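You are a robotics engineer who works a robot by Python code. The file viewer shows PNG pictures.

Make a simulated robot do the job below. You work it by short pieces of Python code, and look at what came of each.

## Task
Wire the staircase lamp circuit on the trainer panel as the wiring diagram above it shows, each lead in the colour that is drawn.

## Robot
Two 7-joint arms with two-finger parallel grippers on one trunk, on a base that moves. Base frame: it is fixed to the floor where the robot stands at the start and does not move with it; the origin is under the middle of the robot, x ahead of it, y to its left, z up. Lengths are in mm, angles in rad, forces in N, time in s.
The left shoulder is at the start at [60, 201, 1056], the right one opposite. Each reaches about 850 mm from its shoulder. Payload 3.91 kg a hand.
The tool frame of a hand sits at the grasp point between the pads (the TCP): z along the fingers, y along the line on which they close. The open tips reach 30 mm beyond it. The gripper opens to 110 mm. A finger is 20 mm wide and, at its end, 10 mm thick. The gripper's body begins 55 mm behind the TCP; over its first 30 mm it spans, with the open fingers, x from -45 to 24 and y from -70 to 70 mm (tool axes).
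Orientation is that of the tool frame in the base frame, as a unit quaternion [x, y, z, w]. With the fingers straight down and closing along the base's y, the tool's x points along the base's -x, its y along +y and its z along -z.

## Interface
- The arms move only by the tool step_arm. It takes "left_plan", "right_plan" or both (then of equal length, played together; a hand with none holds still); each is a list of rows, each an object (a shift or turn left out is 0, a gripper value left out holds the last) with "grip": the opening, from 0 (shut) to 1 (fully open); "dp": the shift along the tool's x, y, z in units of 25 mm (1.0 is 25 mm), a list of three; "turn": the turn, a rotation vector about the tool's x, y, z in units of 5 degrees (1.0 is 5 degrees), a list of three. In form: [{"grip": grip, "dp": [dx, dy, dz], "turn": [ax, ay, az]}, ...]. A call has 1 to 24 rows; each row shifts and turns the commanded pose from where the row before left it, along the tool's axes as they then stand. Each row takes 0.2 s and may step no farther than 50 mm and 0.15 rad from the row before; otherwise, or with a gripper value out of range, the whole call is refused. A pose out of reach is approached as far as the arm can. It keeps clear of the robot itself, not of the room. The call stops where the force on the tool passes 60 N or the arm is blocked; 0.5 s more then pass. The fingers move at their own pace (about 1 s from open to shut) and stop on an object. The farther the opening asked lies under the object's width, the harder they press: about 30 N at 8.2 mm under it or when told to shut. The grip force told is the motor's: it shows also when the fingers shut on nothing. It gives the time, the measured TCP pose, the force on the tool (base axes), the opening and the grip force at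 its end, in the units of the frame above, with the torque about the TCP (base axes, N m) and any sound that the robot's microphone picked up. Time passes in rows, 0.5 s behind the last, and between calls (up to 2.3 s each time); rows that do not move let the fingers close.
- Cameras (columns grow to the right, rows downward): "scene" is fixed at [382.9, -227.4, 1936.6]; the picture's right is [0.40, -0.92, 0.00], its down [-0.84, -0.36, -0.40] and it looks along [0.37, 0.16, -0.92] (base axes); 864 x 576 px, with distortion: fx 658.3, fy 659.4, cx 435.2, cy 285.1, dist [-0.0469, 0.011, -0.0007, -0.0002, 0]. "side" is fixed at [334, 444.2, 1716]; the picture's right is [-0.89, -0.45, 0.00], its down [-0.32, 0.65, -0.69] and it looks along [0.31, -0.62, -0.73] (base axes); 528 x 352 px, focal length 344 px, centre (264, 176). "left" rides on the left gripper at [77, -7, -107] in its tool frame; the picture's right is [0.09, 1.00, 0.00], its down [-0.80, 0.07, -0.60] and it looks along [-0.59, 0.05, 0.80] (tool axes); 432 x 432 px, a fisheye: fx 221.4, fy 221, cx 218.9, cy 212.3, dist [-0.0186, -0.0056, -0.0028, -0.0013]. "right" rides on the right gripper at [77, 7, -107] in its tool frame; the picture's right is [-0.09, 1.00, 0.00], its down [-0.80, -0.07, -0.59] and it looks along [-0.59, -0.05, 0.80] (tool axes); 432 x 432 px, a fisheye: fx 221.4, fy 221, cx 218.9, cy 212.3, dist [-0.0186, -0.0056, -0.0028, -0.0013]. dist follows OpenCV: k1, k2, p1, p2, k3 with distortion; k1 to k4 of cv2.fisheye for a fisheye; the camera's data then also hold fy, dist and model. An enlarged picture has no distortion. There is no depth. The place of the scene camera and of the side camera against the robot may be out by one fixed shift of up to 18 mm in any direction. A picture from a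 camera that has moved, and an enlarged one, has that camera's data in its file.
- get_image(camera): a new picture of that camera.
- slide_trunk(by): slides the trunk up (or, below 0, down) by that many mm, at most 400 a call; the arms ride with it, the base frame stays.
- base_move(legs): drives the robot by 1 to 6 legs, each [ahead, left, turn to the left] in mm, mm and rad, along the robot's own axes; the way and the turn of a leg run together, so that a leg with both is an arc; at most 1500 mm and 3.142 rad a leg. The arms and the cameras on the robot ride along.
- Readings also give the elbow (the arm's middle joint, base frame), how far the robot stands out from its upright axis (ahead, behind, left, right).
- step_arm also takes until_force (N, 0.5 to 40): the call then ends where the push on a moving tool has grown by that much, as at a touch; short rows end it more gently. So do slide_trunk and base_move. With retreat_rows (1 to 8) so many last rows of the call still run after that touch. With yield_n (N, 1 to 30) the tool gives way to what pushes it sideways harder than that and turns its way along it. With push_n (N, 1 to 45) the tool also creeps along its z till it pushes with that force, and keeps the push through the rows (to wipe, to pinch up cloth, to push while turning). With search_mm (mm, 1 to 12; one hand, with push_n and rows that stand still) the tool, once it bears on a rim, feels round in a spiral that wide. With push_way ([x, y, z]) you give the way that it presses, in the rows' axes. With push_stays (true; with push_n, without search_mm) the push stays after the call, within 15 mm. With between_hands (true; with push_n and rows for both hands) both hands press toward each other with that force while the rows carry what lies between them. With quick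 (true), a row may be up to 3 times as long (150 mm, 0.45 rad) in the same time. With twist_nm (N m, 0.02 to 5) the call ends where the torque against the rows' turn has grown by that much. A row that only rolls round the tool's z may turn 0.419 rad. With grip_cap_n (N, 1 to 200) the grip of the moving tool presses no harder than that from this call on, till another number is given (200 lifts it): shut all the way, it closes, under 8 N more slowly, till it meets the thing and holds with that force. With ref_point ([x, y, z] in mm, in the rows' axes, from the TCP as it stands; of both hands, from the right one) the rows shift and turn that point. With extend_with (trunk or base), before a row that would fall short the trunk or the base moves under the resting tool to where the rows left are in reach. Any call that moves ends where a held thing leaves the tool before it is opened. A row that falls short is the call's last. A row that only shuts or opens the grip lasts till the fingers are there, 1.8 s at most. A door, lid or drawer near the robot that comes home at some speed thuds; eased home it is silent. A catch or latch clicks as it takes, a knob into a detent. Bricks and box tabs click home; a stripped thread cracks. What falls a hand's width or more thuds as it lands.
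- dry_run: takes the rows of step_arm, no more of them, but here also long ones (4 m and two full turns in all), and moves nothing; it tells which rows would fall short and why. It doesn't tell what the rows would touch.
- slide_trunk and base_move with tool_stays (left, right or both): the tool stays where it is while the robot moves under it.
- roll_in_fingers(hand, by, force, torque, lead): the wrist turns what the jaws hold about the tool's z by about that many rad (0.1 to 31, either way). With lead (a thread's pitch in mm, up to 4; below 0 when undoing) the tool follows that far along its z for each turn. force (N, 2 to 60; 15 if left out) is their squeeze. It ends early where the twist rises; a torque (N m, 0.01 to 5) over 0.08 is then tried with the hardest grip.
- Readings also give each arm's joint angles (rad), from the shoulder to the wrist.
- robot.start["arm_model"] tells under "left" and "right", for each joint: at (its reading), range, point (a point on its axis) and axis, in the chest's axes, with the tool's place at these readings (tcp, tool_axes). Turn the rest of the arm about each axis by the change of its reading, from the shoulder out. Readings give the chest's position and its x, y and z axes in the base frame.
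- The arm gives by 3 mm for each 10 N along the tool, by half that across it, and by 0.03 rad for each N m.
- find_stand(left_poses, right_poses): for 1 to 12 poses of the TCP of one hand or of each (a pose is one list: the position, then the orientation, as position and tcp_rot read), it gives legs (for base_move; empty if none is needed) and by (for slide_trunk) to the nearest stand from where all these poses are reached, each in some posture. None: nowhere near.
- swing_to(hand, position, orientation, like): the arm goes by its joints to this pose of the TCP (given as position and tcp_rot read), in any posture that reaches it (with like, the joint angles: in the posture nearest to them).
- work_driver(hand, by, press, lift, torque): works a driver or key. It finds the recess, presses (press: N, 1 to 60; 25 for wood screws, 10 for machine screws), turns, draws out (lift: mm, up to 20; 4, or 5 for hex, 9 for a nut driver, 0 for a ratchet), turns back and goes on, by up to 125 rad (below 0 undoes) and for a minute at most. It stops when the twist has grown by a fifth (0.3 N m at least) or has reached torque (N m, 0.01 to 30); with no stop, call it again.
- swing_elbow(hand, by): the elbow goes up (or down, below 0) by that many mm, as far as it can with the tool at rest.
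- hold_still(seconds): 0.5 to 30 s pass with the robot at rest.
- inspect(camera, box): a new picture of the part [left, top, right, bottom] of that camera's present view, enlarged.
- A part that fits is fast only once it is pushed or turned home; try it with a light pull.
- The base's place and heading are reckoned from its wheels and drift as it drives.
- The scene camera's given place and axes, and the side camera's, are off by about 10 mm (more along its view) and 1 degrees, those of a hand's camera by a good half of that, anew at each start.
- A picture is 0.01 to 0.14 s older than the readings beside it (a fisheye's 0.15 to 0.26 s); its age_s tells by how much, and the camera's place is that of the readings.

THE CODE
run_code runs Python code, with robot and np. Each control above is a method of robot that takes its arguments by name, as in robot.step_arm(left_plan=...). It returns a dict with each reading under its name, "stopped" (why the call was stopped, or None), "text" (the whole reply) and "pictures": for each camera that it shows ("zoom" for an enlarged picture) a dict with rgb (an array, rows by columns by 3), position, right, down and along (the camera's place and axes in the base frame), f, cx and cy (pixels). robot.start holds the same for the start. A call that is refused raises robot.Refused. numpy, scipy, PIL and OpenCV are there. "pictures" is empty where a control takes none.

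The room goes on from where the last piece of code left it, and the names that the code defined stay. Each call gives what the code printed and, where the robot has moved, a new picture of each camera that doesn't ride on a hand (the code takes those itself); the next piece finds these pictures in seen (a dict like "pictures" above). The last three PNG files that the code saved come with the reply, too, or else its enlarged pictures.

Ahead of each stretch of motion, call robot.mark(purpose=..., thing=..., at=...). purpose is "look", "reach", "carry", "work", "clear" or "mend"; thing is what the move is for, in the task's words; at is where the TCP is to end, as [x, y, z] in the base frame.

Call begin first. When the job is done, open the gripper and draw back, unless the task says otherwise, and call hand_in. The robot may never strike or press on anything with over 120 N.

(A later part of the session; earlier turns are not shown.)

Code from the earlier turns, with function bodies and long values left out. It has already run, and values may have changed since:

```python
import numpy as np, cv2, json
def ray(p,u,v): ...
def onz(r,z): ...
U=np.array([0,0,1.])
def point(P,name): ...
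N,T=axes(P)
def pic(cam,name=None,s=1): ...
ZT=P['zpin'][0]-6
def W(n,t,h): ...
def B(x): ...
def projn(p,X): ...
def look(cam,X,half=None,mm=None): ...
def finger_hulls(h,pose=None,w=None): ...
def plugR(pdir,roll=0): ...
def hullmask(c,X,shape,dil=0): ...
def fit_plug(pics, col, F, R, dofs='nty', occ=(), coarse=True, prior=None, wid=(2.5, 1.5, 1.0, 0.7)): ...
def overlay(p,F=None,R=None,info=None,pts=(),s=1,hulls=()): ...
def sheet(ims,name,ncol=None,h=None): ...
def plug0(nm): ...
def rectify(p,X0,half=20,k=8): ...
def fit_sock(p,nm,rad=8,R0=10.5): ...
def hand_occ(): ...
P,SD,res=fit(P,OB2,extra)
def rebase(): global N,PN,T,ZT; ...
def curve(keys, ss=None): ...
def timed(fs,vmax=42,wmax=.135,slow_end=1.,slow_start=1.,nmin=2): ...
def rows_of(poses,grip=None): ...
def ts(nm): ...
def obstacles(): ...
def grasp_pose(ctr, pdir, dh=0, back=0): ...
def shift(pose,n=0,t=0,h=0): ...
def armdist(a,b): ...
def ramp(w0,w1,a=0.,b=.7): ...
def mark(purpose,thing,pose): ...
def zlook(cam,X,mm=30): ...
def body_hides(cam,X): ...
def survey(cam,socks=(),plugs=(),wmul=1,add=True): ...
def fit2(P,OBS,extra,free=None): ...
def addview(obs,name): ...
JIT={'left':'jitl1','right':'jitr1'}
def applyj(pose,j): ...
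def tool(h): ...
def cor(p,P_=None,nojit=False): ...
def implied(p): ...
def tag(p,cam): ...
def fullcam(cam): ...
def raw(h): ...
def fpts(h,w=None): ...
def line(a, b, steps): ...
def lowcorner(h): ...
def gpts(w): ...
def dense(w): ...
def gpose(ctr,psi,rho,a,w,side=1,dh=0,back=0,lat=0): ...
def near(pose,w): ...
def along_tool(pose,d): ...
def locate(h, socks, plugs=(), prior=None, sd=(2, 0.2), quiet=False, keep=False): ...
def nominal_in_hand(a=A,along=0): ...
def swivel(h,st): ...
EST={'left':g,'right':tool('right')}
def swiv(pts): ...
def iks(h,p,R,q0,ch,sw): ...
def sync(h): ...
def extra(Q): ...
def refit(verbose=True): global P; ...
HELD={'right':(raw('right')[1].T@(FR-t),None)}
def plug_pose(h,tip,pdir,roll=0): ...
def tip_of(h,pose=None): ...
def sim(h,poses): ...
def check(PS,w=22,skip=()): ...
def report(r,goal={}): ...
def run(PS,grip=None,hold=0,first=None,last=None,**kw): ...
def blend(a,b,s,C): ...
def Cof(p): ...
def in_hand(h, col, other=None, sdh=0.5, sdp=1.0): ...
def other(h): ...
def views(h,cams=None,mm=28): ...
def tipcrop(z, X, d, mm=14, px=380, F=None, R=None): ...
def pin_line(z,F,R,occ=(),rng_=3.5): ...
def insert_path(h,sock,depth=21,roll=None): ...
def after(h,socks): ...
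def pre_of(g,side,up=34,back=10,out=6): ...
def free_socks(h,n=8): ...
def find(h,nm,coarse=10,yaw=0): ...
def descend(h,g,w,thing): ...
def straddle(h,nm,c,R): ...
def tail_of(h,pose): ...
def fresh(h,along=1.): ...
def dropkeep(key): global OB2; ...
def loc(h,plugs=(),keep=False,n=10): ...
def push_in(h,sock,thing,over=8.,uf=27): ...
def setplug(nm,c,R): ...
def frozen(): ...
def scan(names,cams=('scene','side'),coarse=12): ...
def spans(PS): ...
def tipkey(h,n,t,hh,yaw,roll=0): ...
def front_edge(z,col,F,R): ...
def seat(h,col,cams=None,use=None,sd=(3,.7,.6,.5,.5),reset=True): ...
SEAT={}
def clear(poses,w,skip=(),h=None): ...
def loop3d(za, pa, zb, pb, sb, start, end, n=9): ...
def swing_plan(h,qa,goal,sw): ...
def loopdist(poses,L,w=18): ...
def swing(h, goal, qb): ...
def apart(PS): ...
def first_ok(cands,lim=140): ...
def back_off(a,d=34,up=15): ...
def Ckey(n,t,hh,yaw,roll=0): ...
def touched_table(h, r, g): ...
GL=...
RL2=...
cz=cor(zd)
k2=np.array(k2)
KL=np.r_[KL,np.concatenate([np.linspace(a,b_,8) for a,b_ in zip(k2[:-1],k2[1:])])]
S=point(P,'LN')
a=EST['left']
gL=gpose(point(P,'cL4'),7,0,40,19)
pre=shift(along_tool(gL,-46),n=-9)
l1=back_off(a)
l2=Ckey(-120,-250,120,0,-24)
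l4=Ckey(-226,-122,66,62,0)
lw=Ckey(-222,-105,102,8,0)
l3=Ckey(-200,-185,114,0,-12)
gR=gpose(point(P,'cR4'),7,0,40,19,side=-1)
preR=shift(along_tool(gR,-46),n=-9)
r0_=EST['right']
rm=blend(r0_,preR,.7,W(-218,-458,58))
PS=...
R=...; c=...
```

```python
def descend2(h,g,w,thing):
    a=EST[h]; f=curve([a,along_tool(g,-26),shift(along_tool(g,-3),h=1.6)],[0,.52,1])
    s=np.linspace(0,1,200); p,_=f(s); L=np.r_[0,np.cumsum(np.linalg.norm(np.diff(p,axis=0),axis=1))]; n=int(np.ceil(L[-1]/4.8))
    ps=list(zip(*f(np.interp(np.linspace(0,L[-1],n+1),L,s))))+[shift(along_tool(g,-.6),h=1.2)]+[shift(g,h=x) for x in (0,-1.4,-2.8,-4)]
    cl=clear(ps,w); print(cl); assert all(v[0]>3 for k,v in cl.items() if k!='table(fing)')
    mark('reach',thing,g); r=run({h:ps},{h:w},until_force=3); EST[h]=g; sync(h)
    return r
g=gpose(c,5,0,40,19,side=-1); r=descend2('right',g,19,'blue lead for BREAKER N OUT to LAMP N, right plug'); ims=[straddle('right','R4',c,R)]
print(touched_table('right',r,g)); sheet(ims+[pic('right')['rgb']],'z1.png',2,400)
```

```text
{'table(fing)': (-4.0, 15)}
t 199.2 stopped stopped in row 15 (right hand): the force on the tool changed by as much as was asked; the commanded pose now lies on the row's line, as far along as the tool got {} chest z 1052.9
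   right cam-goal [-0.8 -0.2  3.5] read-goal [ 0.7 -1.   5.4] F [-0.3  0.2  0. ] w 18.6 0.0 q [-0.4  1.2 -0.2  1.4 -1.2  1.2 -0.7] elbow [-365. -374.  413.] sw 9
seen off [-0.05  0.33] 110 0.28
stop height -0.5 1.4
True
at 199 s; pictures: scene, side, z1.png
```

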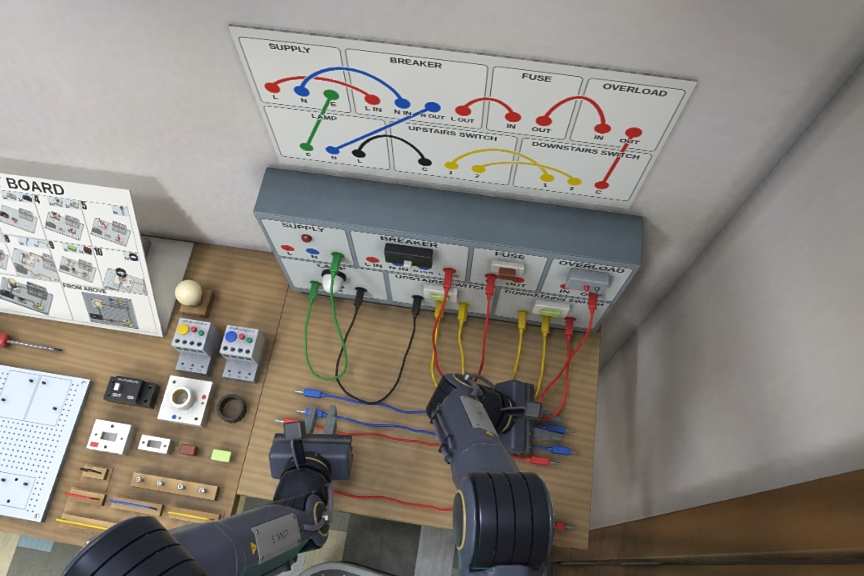

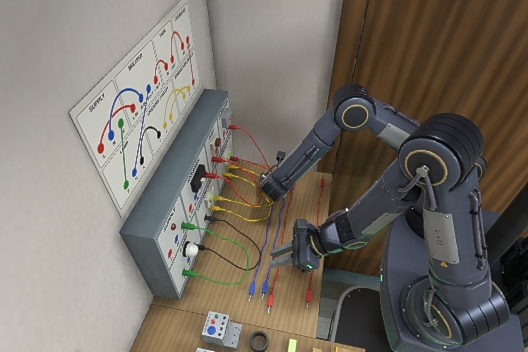

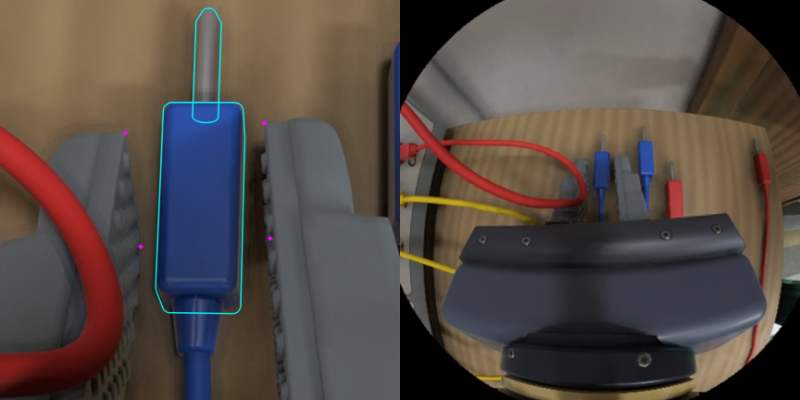

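```python
fresh('right',2); a=EST['right']; hold=tipkey('right',-205,-420,55,-10)
up=blend(a,hold,.04,Cof(a)+U*19+T*9-N*7); r2=blend(a,hold,.3,W(-222,-455,38))
gL=gpose(point(P,'cL4'),7,0,40,19); pre=shift(along_tool(gL,-46),n=-9); l0=EST['left']; lm=blend(l0,pre,.68,W(-220,-100,62))
PS=first_ok([lambda d=d:timed({'right':curve([a,up,r2,hold,hold],[0,.16,.4,.88,1+d]),'left':curve([l0,l0,lm,pre],[0,.2+d,.72+d,1+d])},vmax=34,wmax=.135,slow_end=1.4) for d in (.02,.15,.3)])
print('span',[round(np.linalg.norm(tail_of('right',p)-point(P,'cL4')+T*23)) for p in PS['right']],loopdist(PS['left'],GL),loopdist(PS['left'],KL)); sheet(ims,'z1.png',1,100)
if check(PS,19):
    mark('carry','blue lead for BREAKER N OUT to LAMP N',hold); r=run(PS,first={'right':0},hold=2)
    loc('left',['L5','L6','L9']); c,R,yw,inf,im=find('left','L4',12)
    sheet([im,pic('left')['rgb'],pic('right')['rgb']],'z1.png',3,400)
```

```text
span [378, 374, 365, 360, 356, 352, 349, 346, 344, 343, 341, 340, 340, 339, 339, 339, 339, 339] [67, 67, 67, 67, 66, 65, 62, 60, 57, 54, 51, 48, 46, 42, 32, 21, 14, 12] [88, 88, 88, 88, 88, 85, 81, 77, 72, 67, 61, 56, 50, 43, 32, 21, 14, 11]
rows 17 arms apart 135 at 14 R elbow t -432
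   right {'table(fing)': (-0.6, 0)} ikerr 0.0 q end [-0.4  0.7 -0.3  2.3 -2.8  0.8 -0.2] min J4 J5 J6 J7 [ 1.44 -2.78  0.8  -0.67]
   left {} ikerr 0.0 q end [-0.6  1.2 -0.3  1.4 -0.8  1.3 -0.6] min J4 J5 J6 J7 [ 1.43 -2.21  0.68 -0.61]
t 203.8 stopped None {'left_mean force': [0.06, 0.1, -0.19], 'right_mean force': [-0.24, 0.19, -0.41]} chest z 1052.5
   right cam-goal [ 1.1 -0.4 -0.8] read-goal [-0.4 -0.5  1.5] F [0.5 0.1 0.1] w 11.0 29.6 q [-0.3  0.7 -0.3  2.3 -2.8  0.8 -0.3] elbow [-453. -436.  517.] sw 10
   left cam-goal [ 0.4 -0.7  1.1] read-goal [-0.1 -2.7  2.2] F [ 0.7 -0.9  0.3] w 19.0 0.0 q [-0.6  1.2 -0.4  1.4 -0.8  1.3 -0.6] elbow [-381. -165.  432.] sw 1
left sees ['cL6', 'cL9'] corr [ 0.18 -1.31  0.21] [ 0.   -0.01  0.07] sd [0.5  0.46 0.75] res 0.9
L4 at [-176.7   -55.25] moved [0.2  6.59] yaw 17.4 110 0.08
at 204 s; pictures: scene, side, z1.png
```

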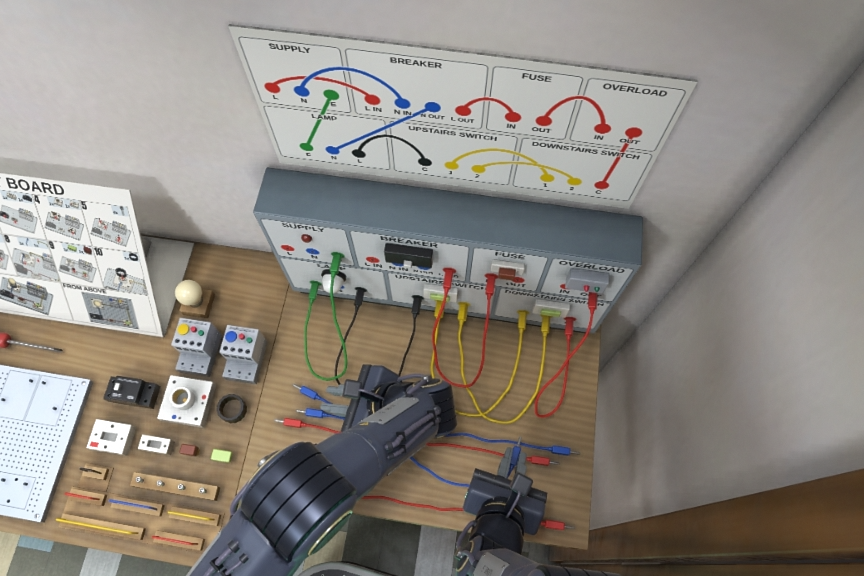

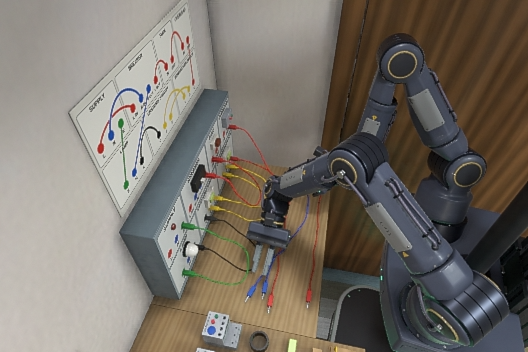

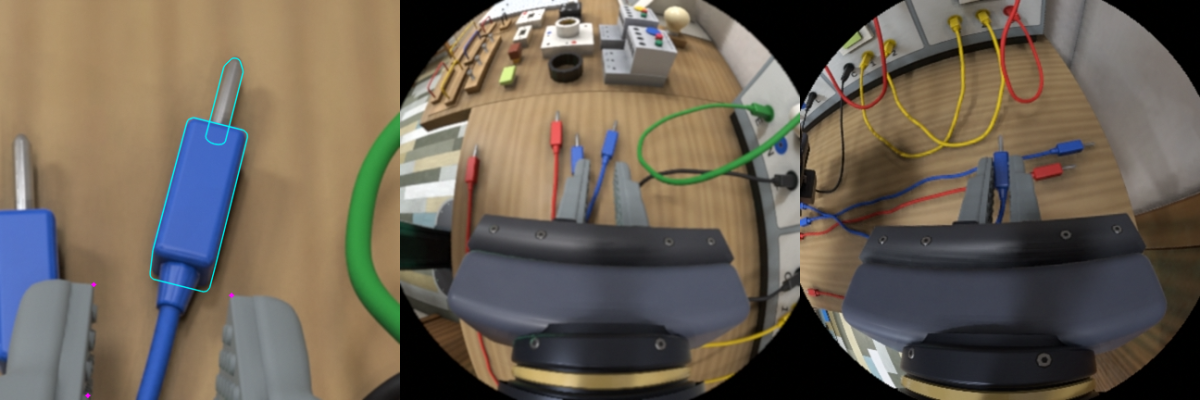

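```python
g=gpose(c+N*.4,16,0,40,19); print(apart({'left':[EST['left'],along_tool(g,-26),g]}),loopdist([along_tool(g,-26),g],GL,19))
assert apart({'left':[EST['left'],along_tool(g,-26),g]})>125
r=descend2('left',g,19,'blue lead for BREAKER N OUT to LAMP N, left plug'); ims=[straddle('left','L4',c,R)]
print(touched_table('left',r,g)); sheet(ims+[pic('left')['rgb']],'z1.png',2,400)
```

```text
152.29553006138136 [5, 3]
{'table(fing)': (-4.0, 16)}
t 207.2 stopped stopped in row 15 (left hand): the force on the tool changed by as much as was asked; the commanded pose now lies on the row's line, as far along as the tool got {} chest z 1052.5
   left cam-goal [1.3 0.7 5. ] read-goal [-0.6  0.3  5.7] F [ 0.6 -0.1  0.5] w 19.0 0.1 q [-0.6  1.2 -0.4  1.6 -0.9  1.1 -0.6] elbow [-371. -158.  427.] sw 4
seen off [-0.74 -0.27] 108 0.25
stop height 1.0 1.7
True
at 207 s; pictures: scene, side, z1.png
```

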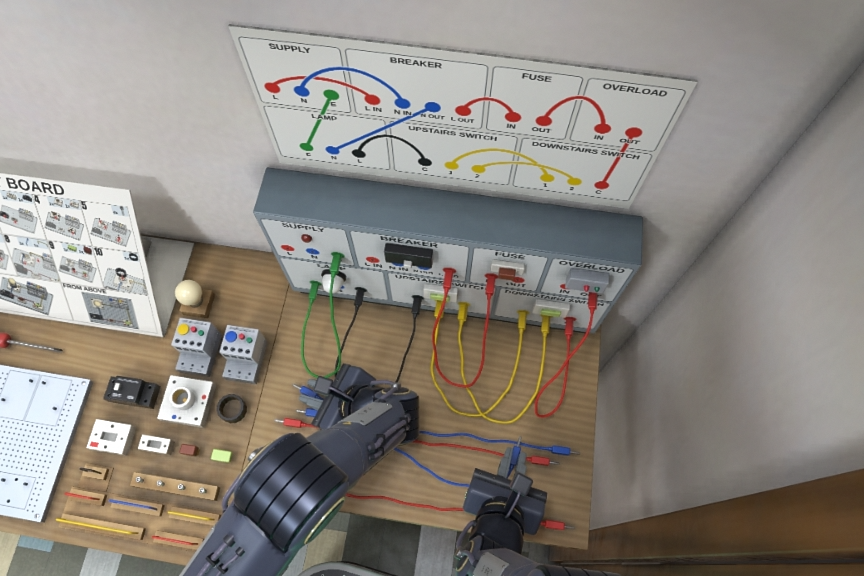

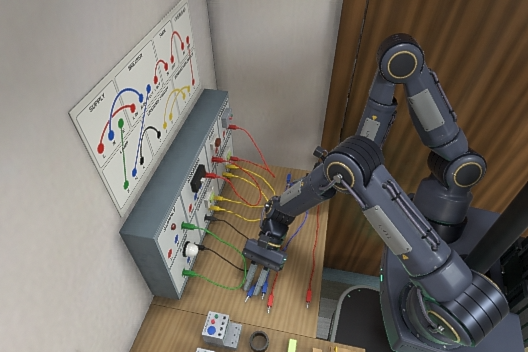

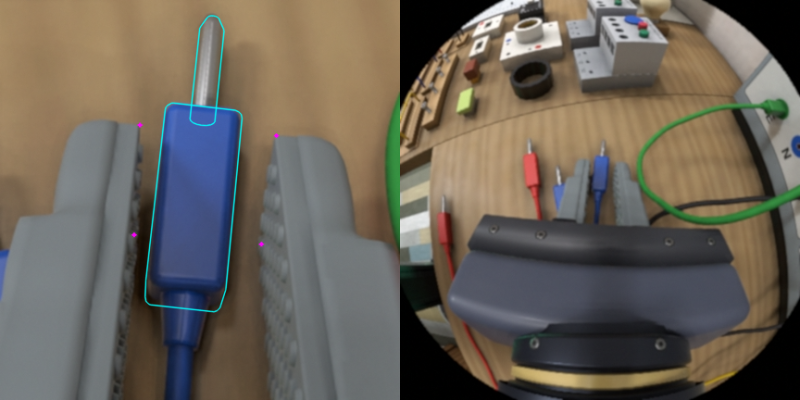

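```python
fresh('left',2); l0=EST['left']; r0_=EST['right']; seat('right','blue',('right','scene'))
def planD(rl,rr):
    lp=plug_pose('left',point(P,'LN')-N*13,N,rl); l1=blend(l0,lp,.07,Cof(l0)+U*21-T*8-N*9); l2=tipkey('left',-196,-52,66,28,rl/2); l3=tipkey('left',-135,-72,84,4,rl); l4=tipkey('left',-62,-79,77,0,rl)
    rp=plug_pose('right',point(P,'BNO')-N*13,N,rr); r1=tipkey('right',-212,-355,140,-3,0); r2=tipkey('right',-165,-275,215,0,rr*.7); r3=tipkey('right',-70,-233,209,0,rr)
    PS=first_ok([lambda d=d:timed({'left':curve([l0,l1,l2,l3,l4,lp],[0,.13,.42,.66,.85,1]),'right':curve([r0_,r0_,r1,r2,r3,rp],[0,.1+d,.42+d,.68+d*.6,.87,1])},vmax=38,wmax=.135,slow_end=2) for d in (0,.08)])
    return PS,lp,rp
for rl,rr in ((6,0),(6,10)):
    PS,lp,rp=planD(rl,rr); print(spans(PS),loopdist(PS['left'],GL,11)); print(check(PS),clear([plug_pose('right',point(P,'BNO')+N*18,N,rr)],19))
sheet(ims,'z1.png',1,100)
```

```text
right [('right', [-0.05, -0.1], 0.77), ('scene', [0.1, -0.1], 0.78)]
  seat [-0.11 -0.01 -0.61] rot [-0.   0.  -0.2] res 0.4 tip at [-207.09 -419.7    54.93]
[347, 341, 329, 319, 310, 302, 293, 284, 273, 263, 251, 233, 217, 206, 202, 201, 200, 200] [4, 3, 19, 31, 41, 50, 58, 63, 60, 49, 35, 21, 21, 21, 15, 2, 4, 2]
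rows 17 arms apart 145 at 13 R elbow t -437
   left {'panel': (13.0, 17), 'table(fing)': (-0.6, 0)} ikerr 0.0 q end [-0.5  0.9 -0.5  1.8 -2.5  0.4 -0.5] min J4 J5 J6 J7 [ 1.57 -2.57  0.36 -0.63]
   right {'panel': (13.0, 17)} ikerr 0.0 q end [-0.6  0.8 -0.2  1.5 -1.3  0.4 -1.8] min J4 J5 J6 J7 [ 1.47 -2.77  0.43 -1.78]
True {'panel': (5.9, 0), 'breaker': (10.6, 0), 'lever': (9.3, 0), 'plugBLO': (9.5, 0)}
[347, 341, 330, 319, 310, 302, 293, 284, 273, 263, 251, 233, 217, 206, 202, 201, 200, 200] [4, 3, 19, 31, 41, 50, 58, 63, 60, 49, 35, 21, 21, 21, 14, 2, 4, 2]
rows 17 arms apart 150 at 4 R elbow t -437
   left {'panel': (13.0, 17), 'table(fing)': (-0.6, 0)} ikerr 0.0 q end [-0.5  0.9 -0.5  1.8 -2.5  0.4 -0.5] min J4 J5 J6 J7 [ 1.57 -2.57  0.36 -0.63]
   right {'panel': (13.0, 17)} ikerr 0.0 q end [-0.6  0.8 -0.2  1.5 -1.2  0.3 -1.7] min J4 J5 J6 J7 [ 1.51 -2.77  0.28 -1.7 ]
True {'panel': (5.9, 0), 'breaker': (8.2, 0), 'lever': (6.7, 0), 'plugBLO': (6.8, 0)}
at 207 s; pictures: scene, side, z1.png
```

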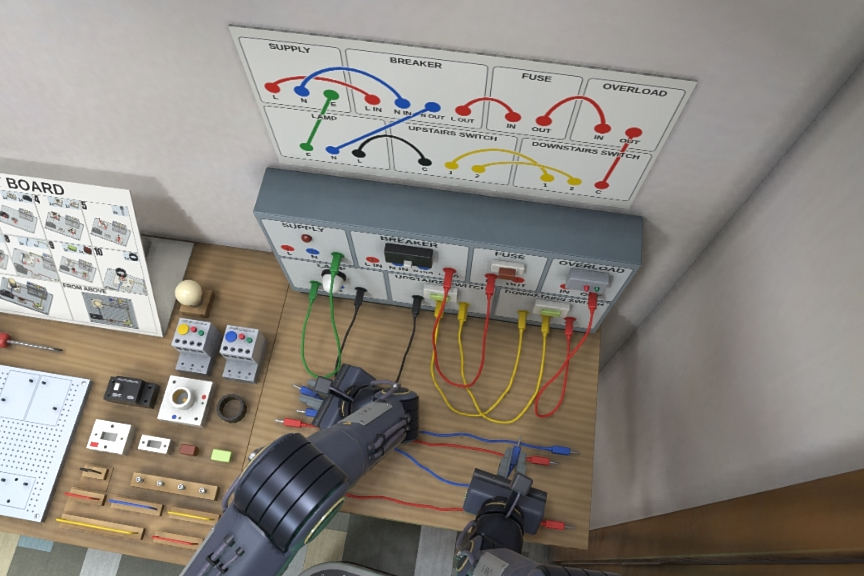

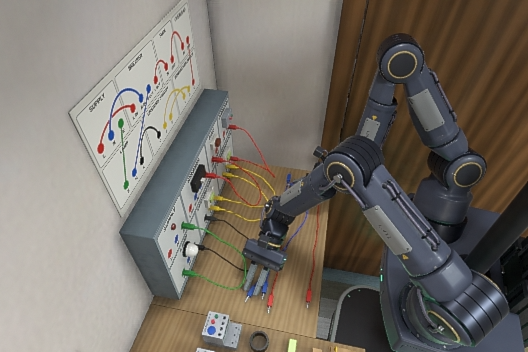

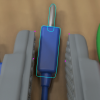

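```python
PS,lp,rp=planD(6,0)
if check(PS):
    mark('carry','blue lead to LAMP N and BREAKER N OUT',lp); r=run(PS,first={'left':0},hold=3)
    loc('left',n=8); loc('right',n=8); ims=seat('left','blue',('left','side','scene'))+seat('right','blue',('right','side','scene')); print(B(point(P,'LN')),B(point(P,'BNO')))
    sheet(ims,'z1.png',6,200); sheet([pic('left')['rgb'],pic('right')['rgb']],'z2.png')
```

```text
rows 17 arms apart 145 at 13 R elbow t -437
   left {'panel': (13.0, 17), 'table(fing)': (-0.6, 0)} ikerr 0.0 q end [-0.5  0.9 -0.5  1.8 -2.5  0.4 -0.5] min J4 J5 J6 J7 [ 1.57 -2.57  0.36 -0.63]
   right {'panel': (13.0, 17)} ikerr 0.0 q end [-0.6  0.8 -0.2  1.5 -1.3  0.4 -1.8] min J4 J5 J6 J7 [ 1.47 -2.77  0.43 -1.78]
t 211.9 stopped None {'left_mean force': [0.05, -0.1, 0.09], 'right_mean force': [-0.14, -0.16, -0.09]} chest z 1055.0
   left cam-goal [0.9 1.3 2.1] read-goal [-0.5  0.6  0.9] F [ 0.1 -0.4  0.1] w 11.1 30.1 q [-0.5  0.9 -0.6  1.8 -2.6  0.3 -0.4] elbow [-390.  -75.  496.] sw 6
   right cam-goal [ 0.9  2.  -0.6] read-goal [ 1.9 -0.5  0.1] F [ 0.1 -0.1  1. ] w 11.0 29.9 q [-0.7  0.8 -0.3  1.5 -1.2  0.4 -1.8] elbow [-466. -350.  522.] sw 7
left sees [] corr [-0.44 -0.64 -1.04] [0. 0. 0.] sd [1.3 1.3 1.3] res None
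right sees ['BNO', 'BNI', 'BLI', 'FO', 'SN', 'SL', 'OI'] corr [ 0.63 -1.37  0.15] [-0.07 -0.02  0.08] sd [0.1  0.16 0.16] res 0.5
left [('left', [0.25, 0.0], 0.5), ('side', [1.25, 0.0], 0.82), ('scene', [0.9, 0.2], 0.7)]
  seat [-0.09  0.27 -1.15] rot [-0.   0.1  0.1] res 2.3 tip at [-14.73 -78.49  74.92]
right [('right', [-0.05, 0.0], 0.78), ('side', [0.1, 0.0], 0.62), ('scene', [-0.2, -0.1], 0.47)]
  seat [-0.13 -0.05 -0.7 ] rot [ 0.  0. -0.] res 0.4 tip at [ -11.51 -230.64  204.14]
[  0.   -79.13  74.72] [   0.   -231.14  204.78]
at 212 s; pictures: scene, side, z1.png, z2.png
```

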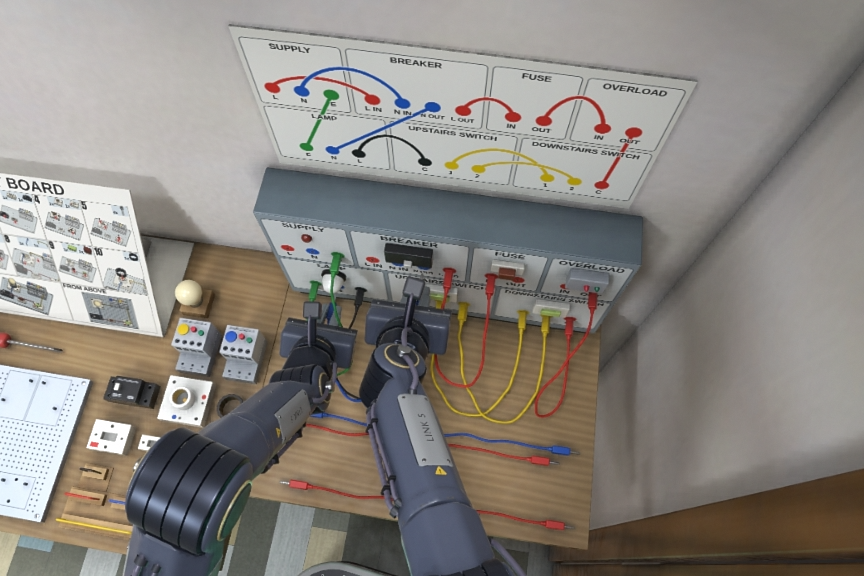

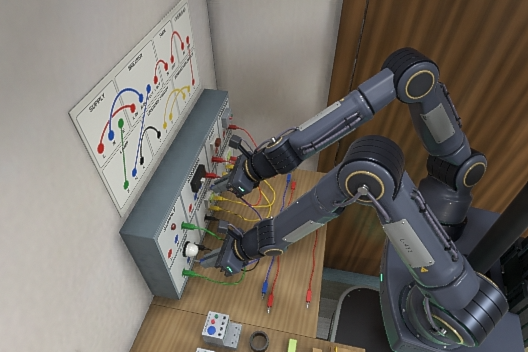

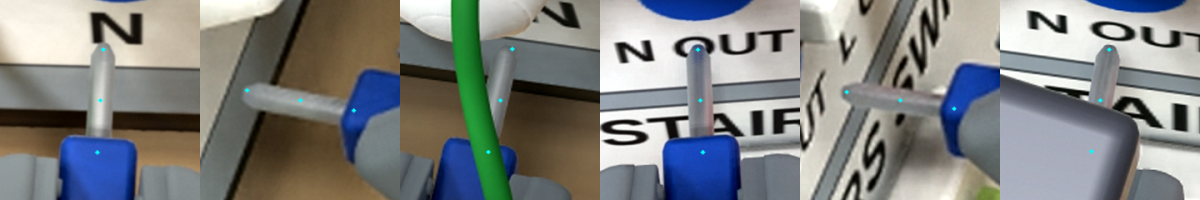

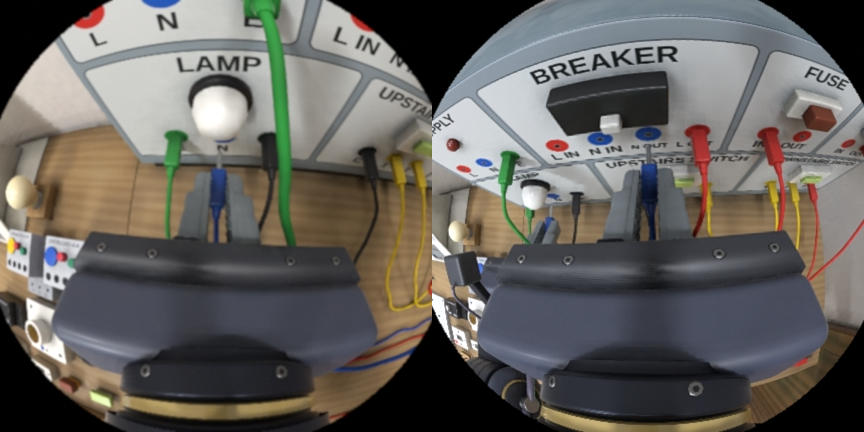

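```python
fresh('left',2); f,r_=HELD['left']; t,Rt=tool('left'); F=t+Rt@f; Rp=Rt@r_; S=point(P,'LN')
ring=[S+10.5*(T*np.cos(a)+U*np.sin(a)) for a in np.linspace(0,2*np.pi,16,endpoint=False)]+[S]
ims=[]
for cam in ('left','side','right','scene'):
    z=look(cam,S-N*14,mm=26); im=overlay(z,F,Rp,pts=ring); H=im.shape[0]; w0=(im.shape[1]-H)//2; ims.append(im[:,w0:w0+H])
sheet(ims,'z1.png',2,500)
```

```text
at 212 s; pictures: z1.png
```

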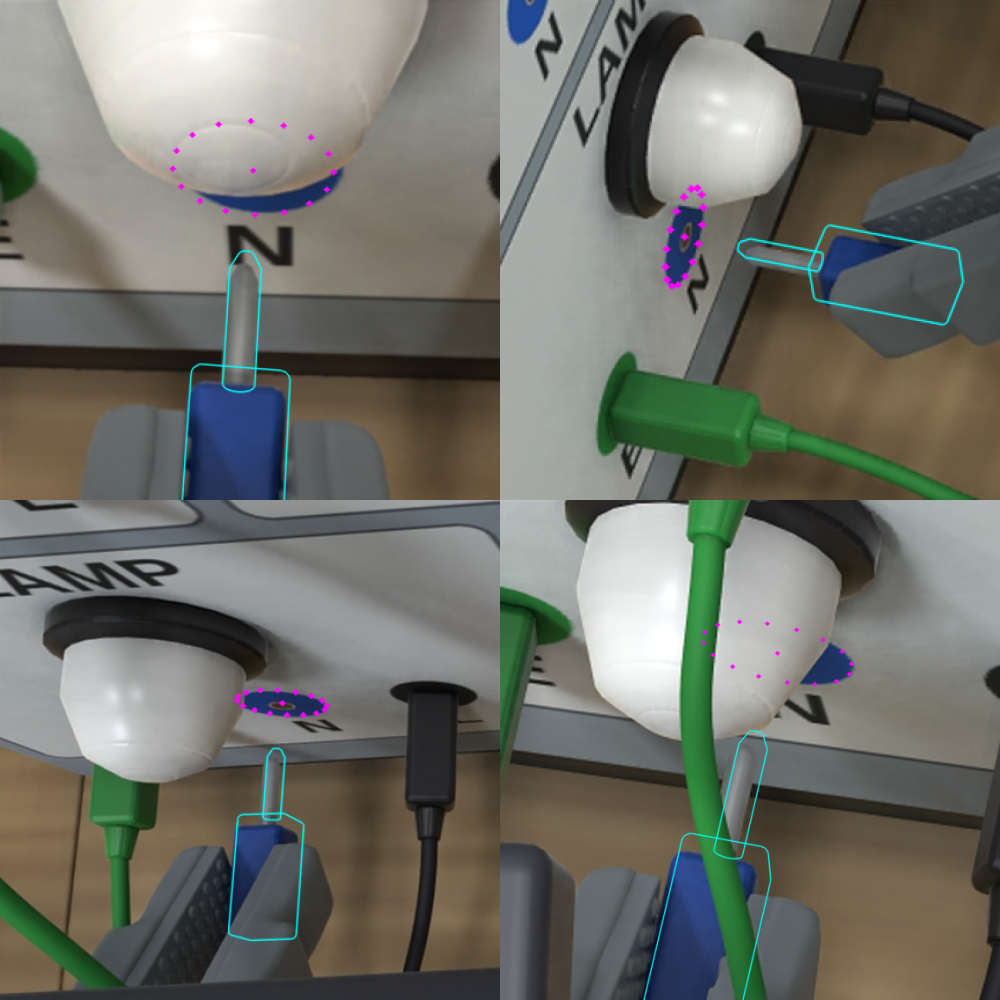

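```python
seat('left','blue',('left',))
def pin_fix(h,cams,sock):
    for it in range(2):
        f,r_=HELD[h]; t,Rt=tool(h); F=t+Rt@f; Rp=Rt@r_; A_=[]; b_=[]
        for cam,wt in cams:
            z=zlook(cam,F+Rp[:,0]*15,28); l=pin_line(z,F,Rp,finger_hulls(h)[:4],rng_=2.8)
            if not l or l['score']<.45: continue
            o=fit_sock(z,sock,rad=4); X=F+9*Rp[:,0]
            J=[(projn(l['c'],X+e)-projn(l['c'],X))@l['nr']/l['k'] for e in (T,U)]; A_.append(np.array(J)*wt); b_.append(l['off'][0]*wt)
            print(cam,np.round(J,2),np.round(l['off'],2),round(l['score'],2),'sock',o and (o['d'],o['n'],round(o['med'],2)))
        d=np.linalg.lstsq(np.array(A_),np.array(b_),rcond=None)[0]; print('dt,dh',d,'res',np.array(A_)@d-b_)
        P[JIT[h]][:3]+=T*d[0]+U*d[1]; EST[h]=tool(h)
    print('tip',B(tip_of(h)))
pin_fix('left',(('side',1),('right',1),('scene',.5)),'LN')
f,r_=HELD['left']; t,Rt=tool('left'); F=t+Rt@f; Rp=Rt@r_; ims=[]
for cam in ('left','side','right','scene'):
    z=look(cam,S-N*14,mm=26); im=overlay(z,F,Rp,pts=ring); H=im.shape[0]; w0=(im.shape[1]-H)//2; ims.append(im[:,w0:w0+H])
sheet(ims,'z1.png',2,500)
```

```text
left [('left', [0.3, 0.0], 0.5)]
  seat [-0.35  0.28 -0.56] rot [0.  0.  0.1] res 0.1 tip at [-14.98 -78.56  75.54]
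side [ 0.92 -0.48] [ 1.  -0.1] 0.83 sock (array([0.09, 0.07]), 89, 0.12)
right [0.97 0.55] [0.7 0. ] 0.64 sock (array([ 0.57, -1.01]), 72, 0.06)
scene [0.99 0.22] [0.65 0.1 ] 0.7 sock (array([-0.24,  0.01]), 37, 0.03)
dt,dh [ 0.89 -0.34] res [-0.01 -0.03  0.08]
side [ 0.92 -0.48] [-0.  0.] 0.83 sock (array([0.06, 0.1 ]), 89, 0.1)
right [0.96 0.56] [0.05 0.  ] 0.64 sock (array([ 0.58, -1.01]), 69, 0.05)
scene [0.99 0.22] [-0.15  0.1 ] 0.69 sock (array([-0.27,  0.  ]), 37, 0.02)
dt,dh [0.   0.03] res [-0.01 -0.03  0.08]
tip [-14.98 -77.66  75.23]
at 212 s; pictures: z1.png
```

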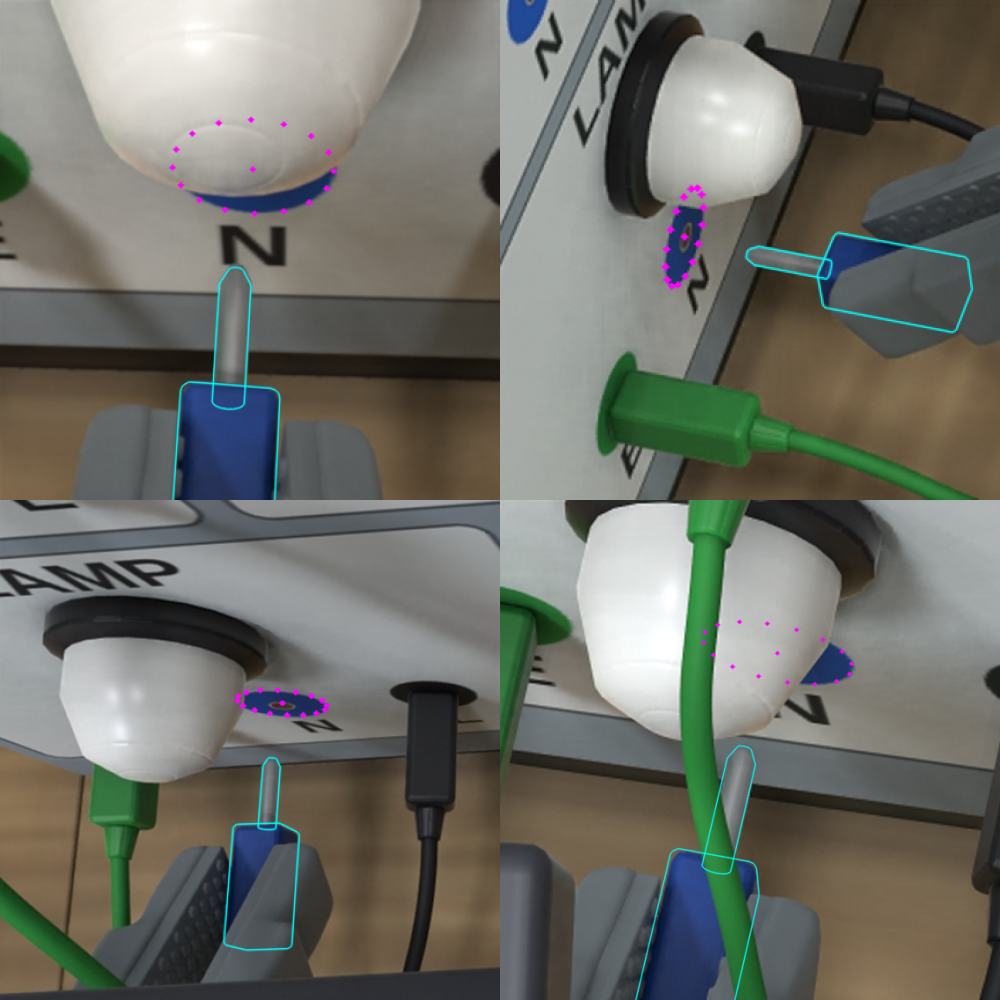

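```python
ps,at=insert_path('left','LN'); print(clear([at(18)],11),clear([at(18)],18))
ok,ims=push_in('left','LN','blue lead into LAMP N'); sheet(ims+[tipcrop(look('right',S-N*8,mm=30),S-N*8,None,mm=25,px=240)[0]],'z1.png')
```

```text
{'panel': (5.7, 0), 'plugLL': (11.4, 0), 'bulb': (6.1, 0)} {'panel': (5.7, 0), 'plugLE': (12.5, 0), 'plugLL': (7.9, 0), 'bulb': (6.3, 0)}
t 215.3 stopped None {'heard': 'snap'} chest z 1052.5
   left cam-goal [ 0.4 -0.2  0.1] read-goal [ 1.1 -1.   2. ] F [-1.5  1.6  0.9] w 11.1 29.9 q [-0.5  1.  -0.6  1.7 -2.5  0.3 -0.4] elbow [-378.  -89.  480.] sw 9
HOME
at 215 s; pictures: scene, side, z1.png
```

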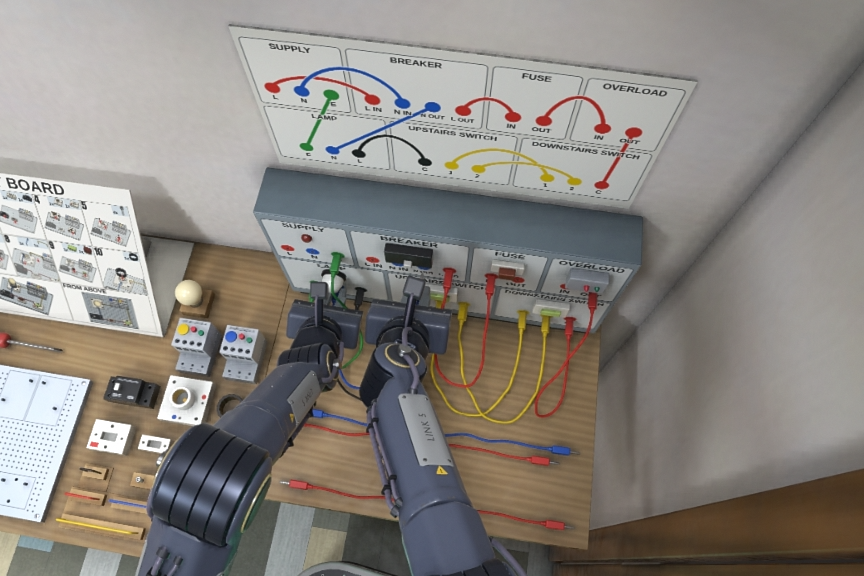

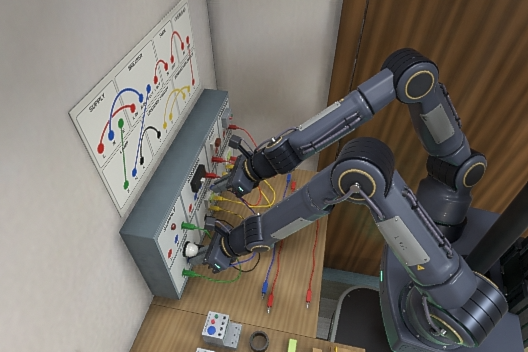

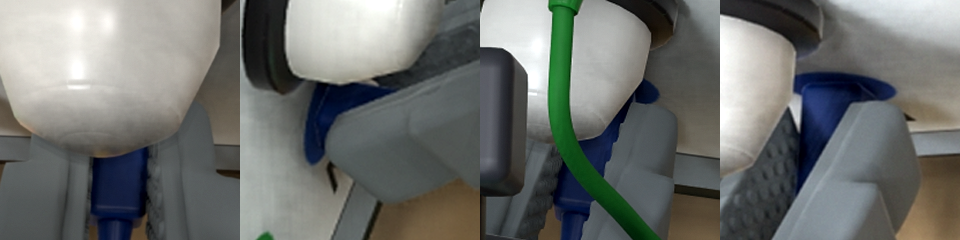

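```python
loc('right',n=7); ims=seat('right','blue',('right','side','scene')); print(B(point(P,'BNO')))
if SEAT['right']['res']<1.5 and SEAT['right']['n']>=2:
    ok,im2=push_in('right','BNO','blue lead into BREAKER N OUT'); ims+=im2
sheet(ims,'z1.png',6,200)
```

```text
right sees ['BNO', 'BNI', 'BLI', 'FO', 'SN', 'SL', 'OI'] corr [ 0.81 -1.48 -0.3 ] [-0.1  -0.02  0.08] sd [0.1  0.15 0.16] res 0.3
right [('right', [-0.0, 0.0], 0.77), ('side', [-0.05, -0.1], 0.62), ('scene', [-0.15, -0.2], 0.43)]
  seat [-0.23 -0.   -0.51] rot [ 0.  -0.1 -0. ] res 0.4 tip at [ -10.92 -230.69  203.91]
[   0.   -231.14  204.78]
t 218.5 stopped None {'heard': 'snap'} chest z 1052.5
   right cam-goal [-0.  -0.2 -0. ] read-goal [-1.2 -0.5  1.8] F [-2.   1.1 -2.4] w 11.0 30.3 q [-0.6  0.9 -0.2  1.3 -1.1  0.4 -1.9] elbow [-442. -356.  506.] sw 10
HOME
at 219 s; pictures: scene, side, z1.png
```

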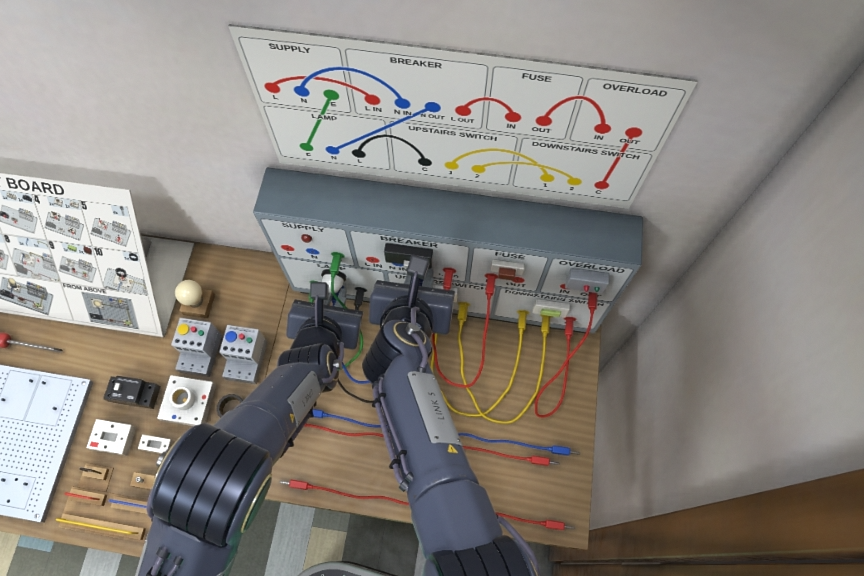

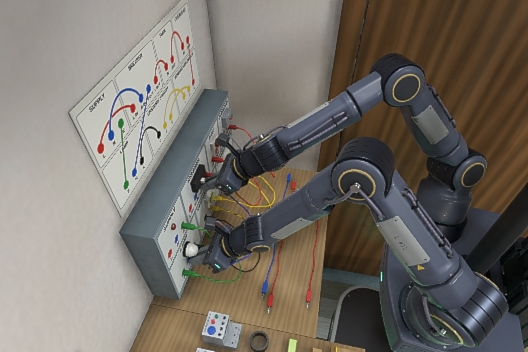

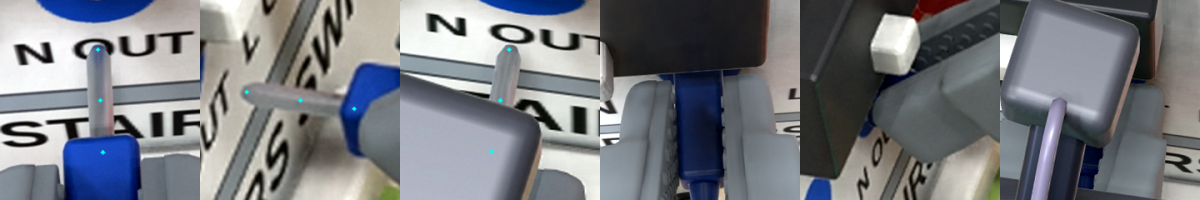

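```python
scan(['L5','L6','L9','R5','R6','R9'])
HELD['left']=HELD['right']=None
a=EST['left']; lw=Ckey(-236,-70,104,12,0); l1=back_off(a,36,10); l2=Ckey(-140,-72,102,2,3)
b0=EST['right']; gR=gpose(point(P,'cR5')+N*.8,2,0,40,18,side=-1); preR=pre_of(gR,-1,out=0,up=32)
r1=back_off(b0,36,10); r2=Ckey(-135,-262,228,0,0); r3=Ckey(-228,-385,170,-28,0); r4=Ckey(-230,-462,85,-66,0)
PS=first_ok([lambda d=d:timed({'left':curve([a,l1,l2,lw,lw],[0,.12,.34,.6,1]),'right':curve([b0,r1,r2,r3,r4,preR],[0,.1,.28,.55,.82,1])},vmax=44,wmax=.14,slow_end=1.5) for d in (0,)])
print(loopdist(PS['right'],RL2)); sheet(ims,'z1.png',6,40)
if check(PS,18,skip=('plugLN','plugBNO')) and len(PS['left'])<=22:
    mark('reach','blue lead for SUPPLY N to BREAKER N IN, right plug',preR); r=run(PS,first={'left':18,'right':18},hold=2)
    loc('right',['R6','R9']); c,R,yw,inf,im=find('right','R5',8)
    sheet([im,pic('right')['rgb'],pic('left')['rgb']],'z1.png',3,400)
```

```text
L5 side [-209.9  -72.6] moved [0. 0.] yaw -1.7 | L6 side [-231.8  -39.7] moved [-0. -0.] yaw -1.8 | L9 scene [-330.1  -72.5] moved [0.  0.6] yaw 0.1 | R5 scene [-210.1 -493.8] moved [ 0. -0.] yaw 0.7 | R6 scene [-232.  -460.8] moved [-0.  0.] yaw 0.4 | R9 scene [-330.1 -493.8] moved [ 0. -0.] yaw 0.2 | 
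[202, 203, 206, 206, 189, 166, 144, 129, 114, 94, 77, 63, 54, 47, 38, 25, 17, 12]
rows 17 arms apart 145 at 2 R elbow t -412
   left {'panel': (6.2, 0), 'plugLE': (12.5, 0), 'plugLL': (8.0, 0), 'bulb': (6.7, 0)} ikerr 0.0 q end [-1.   0.7 -0.7  2.4 -2.3  0.6 -0.1] min J4 J5 J6 J7 [ 1.69 -2.72  0.25 -0.39]
   right {'panel': (6.3, 0), 'breaker': (10.9, 0), 'lever': (9.6, 0), 'plugBLO': (10.0, 0)} ikerr 0.0 q end [-0.4  1.1 -0.2  1.6 -1.2  1.2 -0.6] min J4 J5 J6 J7 [ 1.34 -1.7   0.44 -1.93]
t 223.1 stopped None {'left_mean force': [0.56, 0.1, 0.18], 'right_mean force': [0.27, -0.1, 0.2]} chest z 1053.5
   left cam-goal [ 0.6 -0.5 -0.3] read-goal [-0.8 -1.6 -1. ] F [-0.2  0.1  0.2] w 17.9 0.0 q [-0.9  0.7 -0.6  2.4 -2.2  0.7 -0.2] elbow [-484.  -74.  556.] sw 1
   right cam-goal [ 0.5 -1.6  0.2] read-goal [-1.4 -2.2  1.7] F [ 0.4  0.2 -0.8] w 17.7 0.0 q [-0.6  1.1 -0.5  1.6 -0.9  1.  -0.7] elbow [-396. -322.  447.] sw -5
right sees ['cR9'] corr [-1.08  0.58  0.5 ] [-0.01  0.02  0.  ] sd [0.65 0.67 1.13] res 0.2
R5 at [-210.62 -493.75] moved [-0.55  0.07] yaw 0.8 110 0.21
at 223 s; pictures: scene, side, z1.png
```

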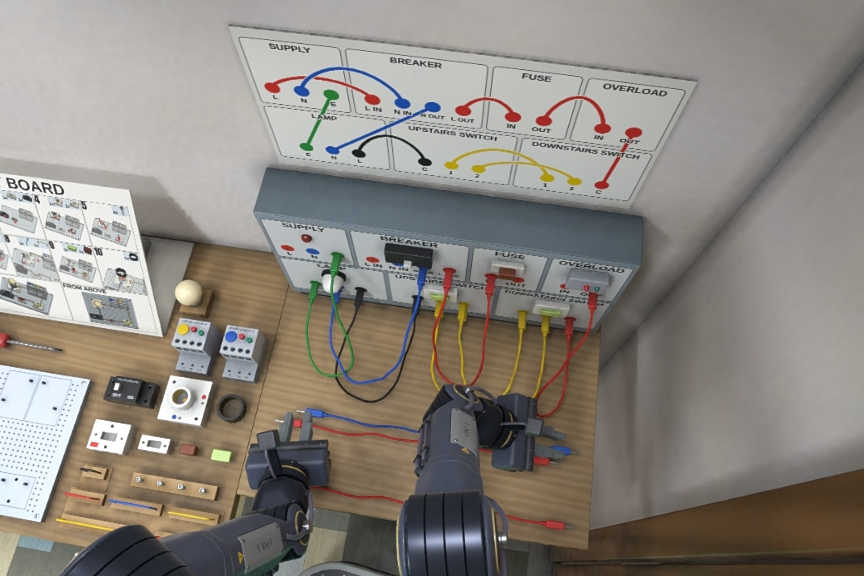

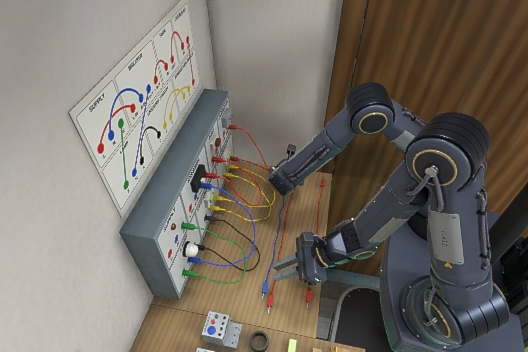

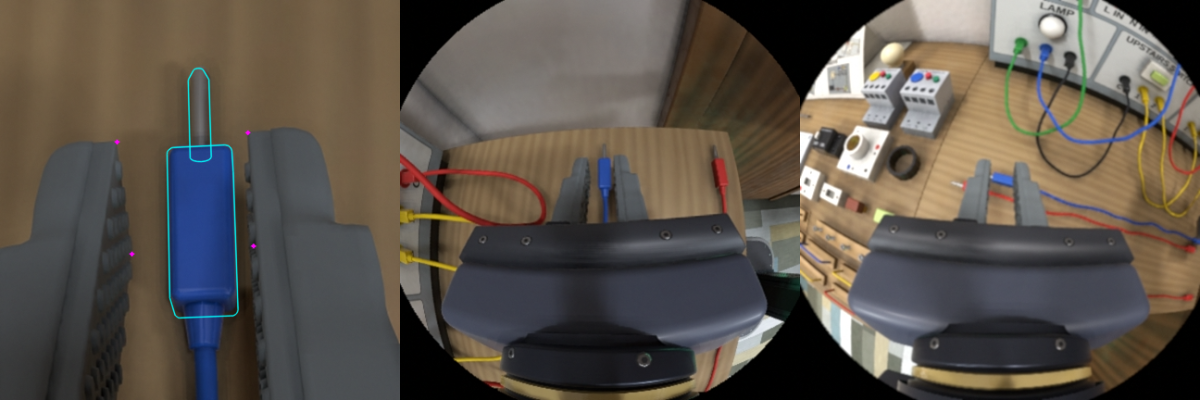

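```python
g=gpose(c+N*1.0,1,0,40,18,side=-1); r=descend('right',g,18,'blue lead for SUPPLY N to BREAKER N IN, right plug'); ims=[straddle('right','R5',c,R)]
assert touched_table('right',r,g)
fresh('right',2); a=EST['right']
gL=gpose(point(P,'cL5')+N*1+T*2,8,0,40,18); pre=pre_of(gL,1,out=0,up=32); l0=EST['left']
def planR(hold,pre):
    up=blend(a,hold,.1,Cof(a)+U*24+T*9-N*1)
    return first_ok([lambda d=d:timed({'right':curve([a,up,hold,hold],[0,.22,.85,1+d]),'left':curve([l0,l0,pre],[0,.2+d,1+d])},vmax=34,wmax=.135,slow_end=1.3) for d in (.02,.15,.3)])
for yw_,rl in ((-10,0),(-10,-8),(-16,0),(-6,-12)):
    hold=tipkey('right',-205,-438,58,yw_,rl); PS=planR(hold,pre); print(yw_,rl,'span',round(np.linalg.norm(tail_of('right',hold)-point(P,'cL5')+T*23)),check(PS,18))
sheet(ims,'z1.png',1,260)
```

```text
{'table(fing)': (-4.0, 13)}
t 226.2 stopped stopped in row 13 (right hand): the force on the tool changed by as much as was asked; the commanded pose now lies on the row's line, as far along as the tool got {} chest z 1053.4
   right cam-goal [-0.4  0.6  3.8] read-goal [ 0.3 -0.4  5.6] F [ 0.   0.  -0.6] w 17.7 0.1 q [-0.5  1.2 -0.5  1.5 -0.9  1.  -0.7] elbow [-382. -324.  424.] sw -6
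seen off [ 0.07 -0.25] 108 0.24
stop height -0.2 1.6
rows 17 arms apart 163 at 15 R elbow t -437
   right {'table(fing)': (-0.6, 0)} ikerr 3.1 q end [-0.4  0.7 -0.3  2.3 -2.8  0.8 -0.2] min J4 J5 J6 J7 [ 1.54 -2.84  0.64 -0.7 ]
   left {} ikerr 0.0 q end [-0.6  1.2 -0.3  1.6 -0.8  1.2 -0.6] min J4 J5 J6 J7 [ 1.56 -2.25  0.69 -0.59]
-10 0 span 340 False
rows 17 arms apart 157 at 15 R elbow t -350
   right {'table(fing)': (-0.6, 0)} ikerr 0.0 q end [-0.7  0.9 -0.6  2.3 -2.8  0.7 -0.1] min J4 J5 J6 J7 [ 1.54 -2.81  0.68 -0.7 ]
   left {} ikerr 0.0 q end [-0.6  1.2 -0.3  1.6 -0.8  1.2 -0.6] min J4 J5 J6 J7 [ 1.56 -2.25  0.69 -0.59]
-10 -8 span 340 True
rows 17 arms apart 152 at 15 R elbow t -350
   right {'table(fing)': (-0.6, 0)} ikerr 0.0 q end [-0.7  0.8 -0.6  2.3 -2.8  0.7  0.1] min J4 J5 J6 J7 [ 1.54 -2.82  0.64 -0.7 ]
   left {} ikerr 0.0 q end [-0.6  1.2 -0.3  1.6 -0.8  1.2 -0.6] min J4 J5 J6 J7 [ 1.56 -2.25  0.69 -0.59]
-16 0 span 335 True
rows 18 arms apart 162 at 16 R elbow t -355
   right {'table(fing)': (-0.6, 0)} ikerr 0.0 q end [-0.6  0.9 -0.6  2.3 -2.8  0.7 -0.2] min J4 J5 J6 J7 [ 1.54 -2.84  0.71 -0.71]
   left {} ikerr 0.0 q end [-0.6  1.2 -0.3  1.6 -0.8  1.2 -0.6] min J4 J5 J6 J7 [ 1.56 -2.25  0.69 -0.59]
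-6 -12 span 344 True
at 226 s; pictures: scene, side, z1.png
```

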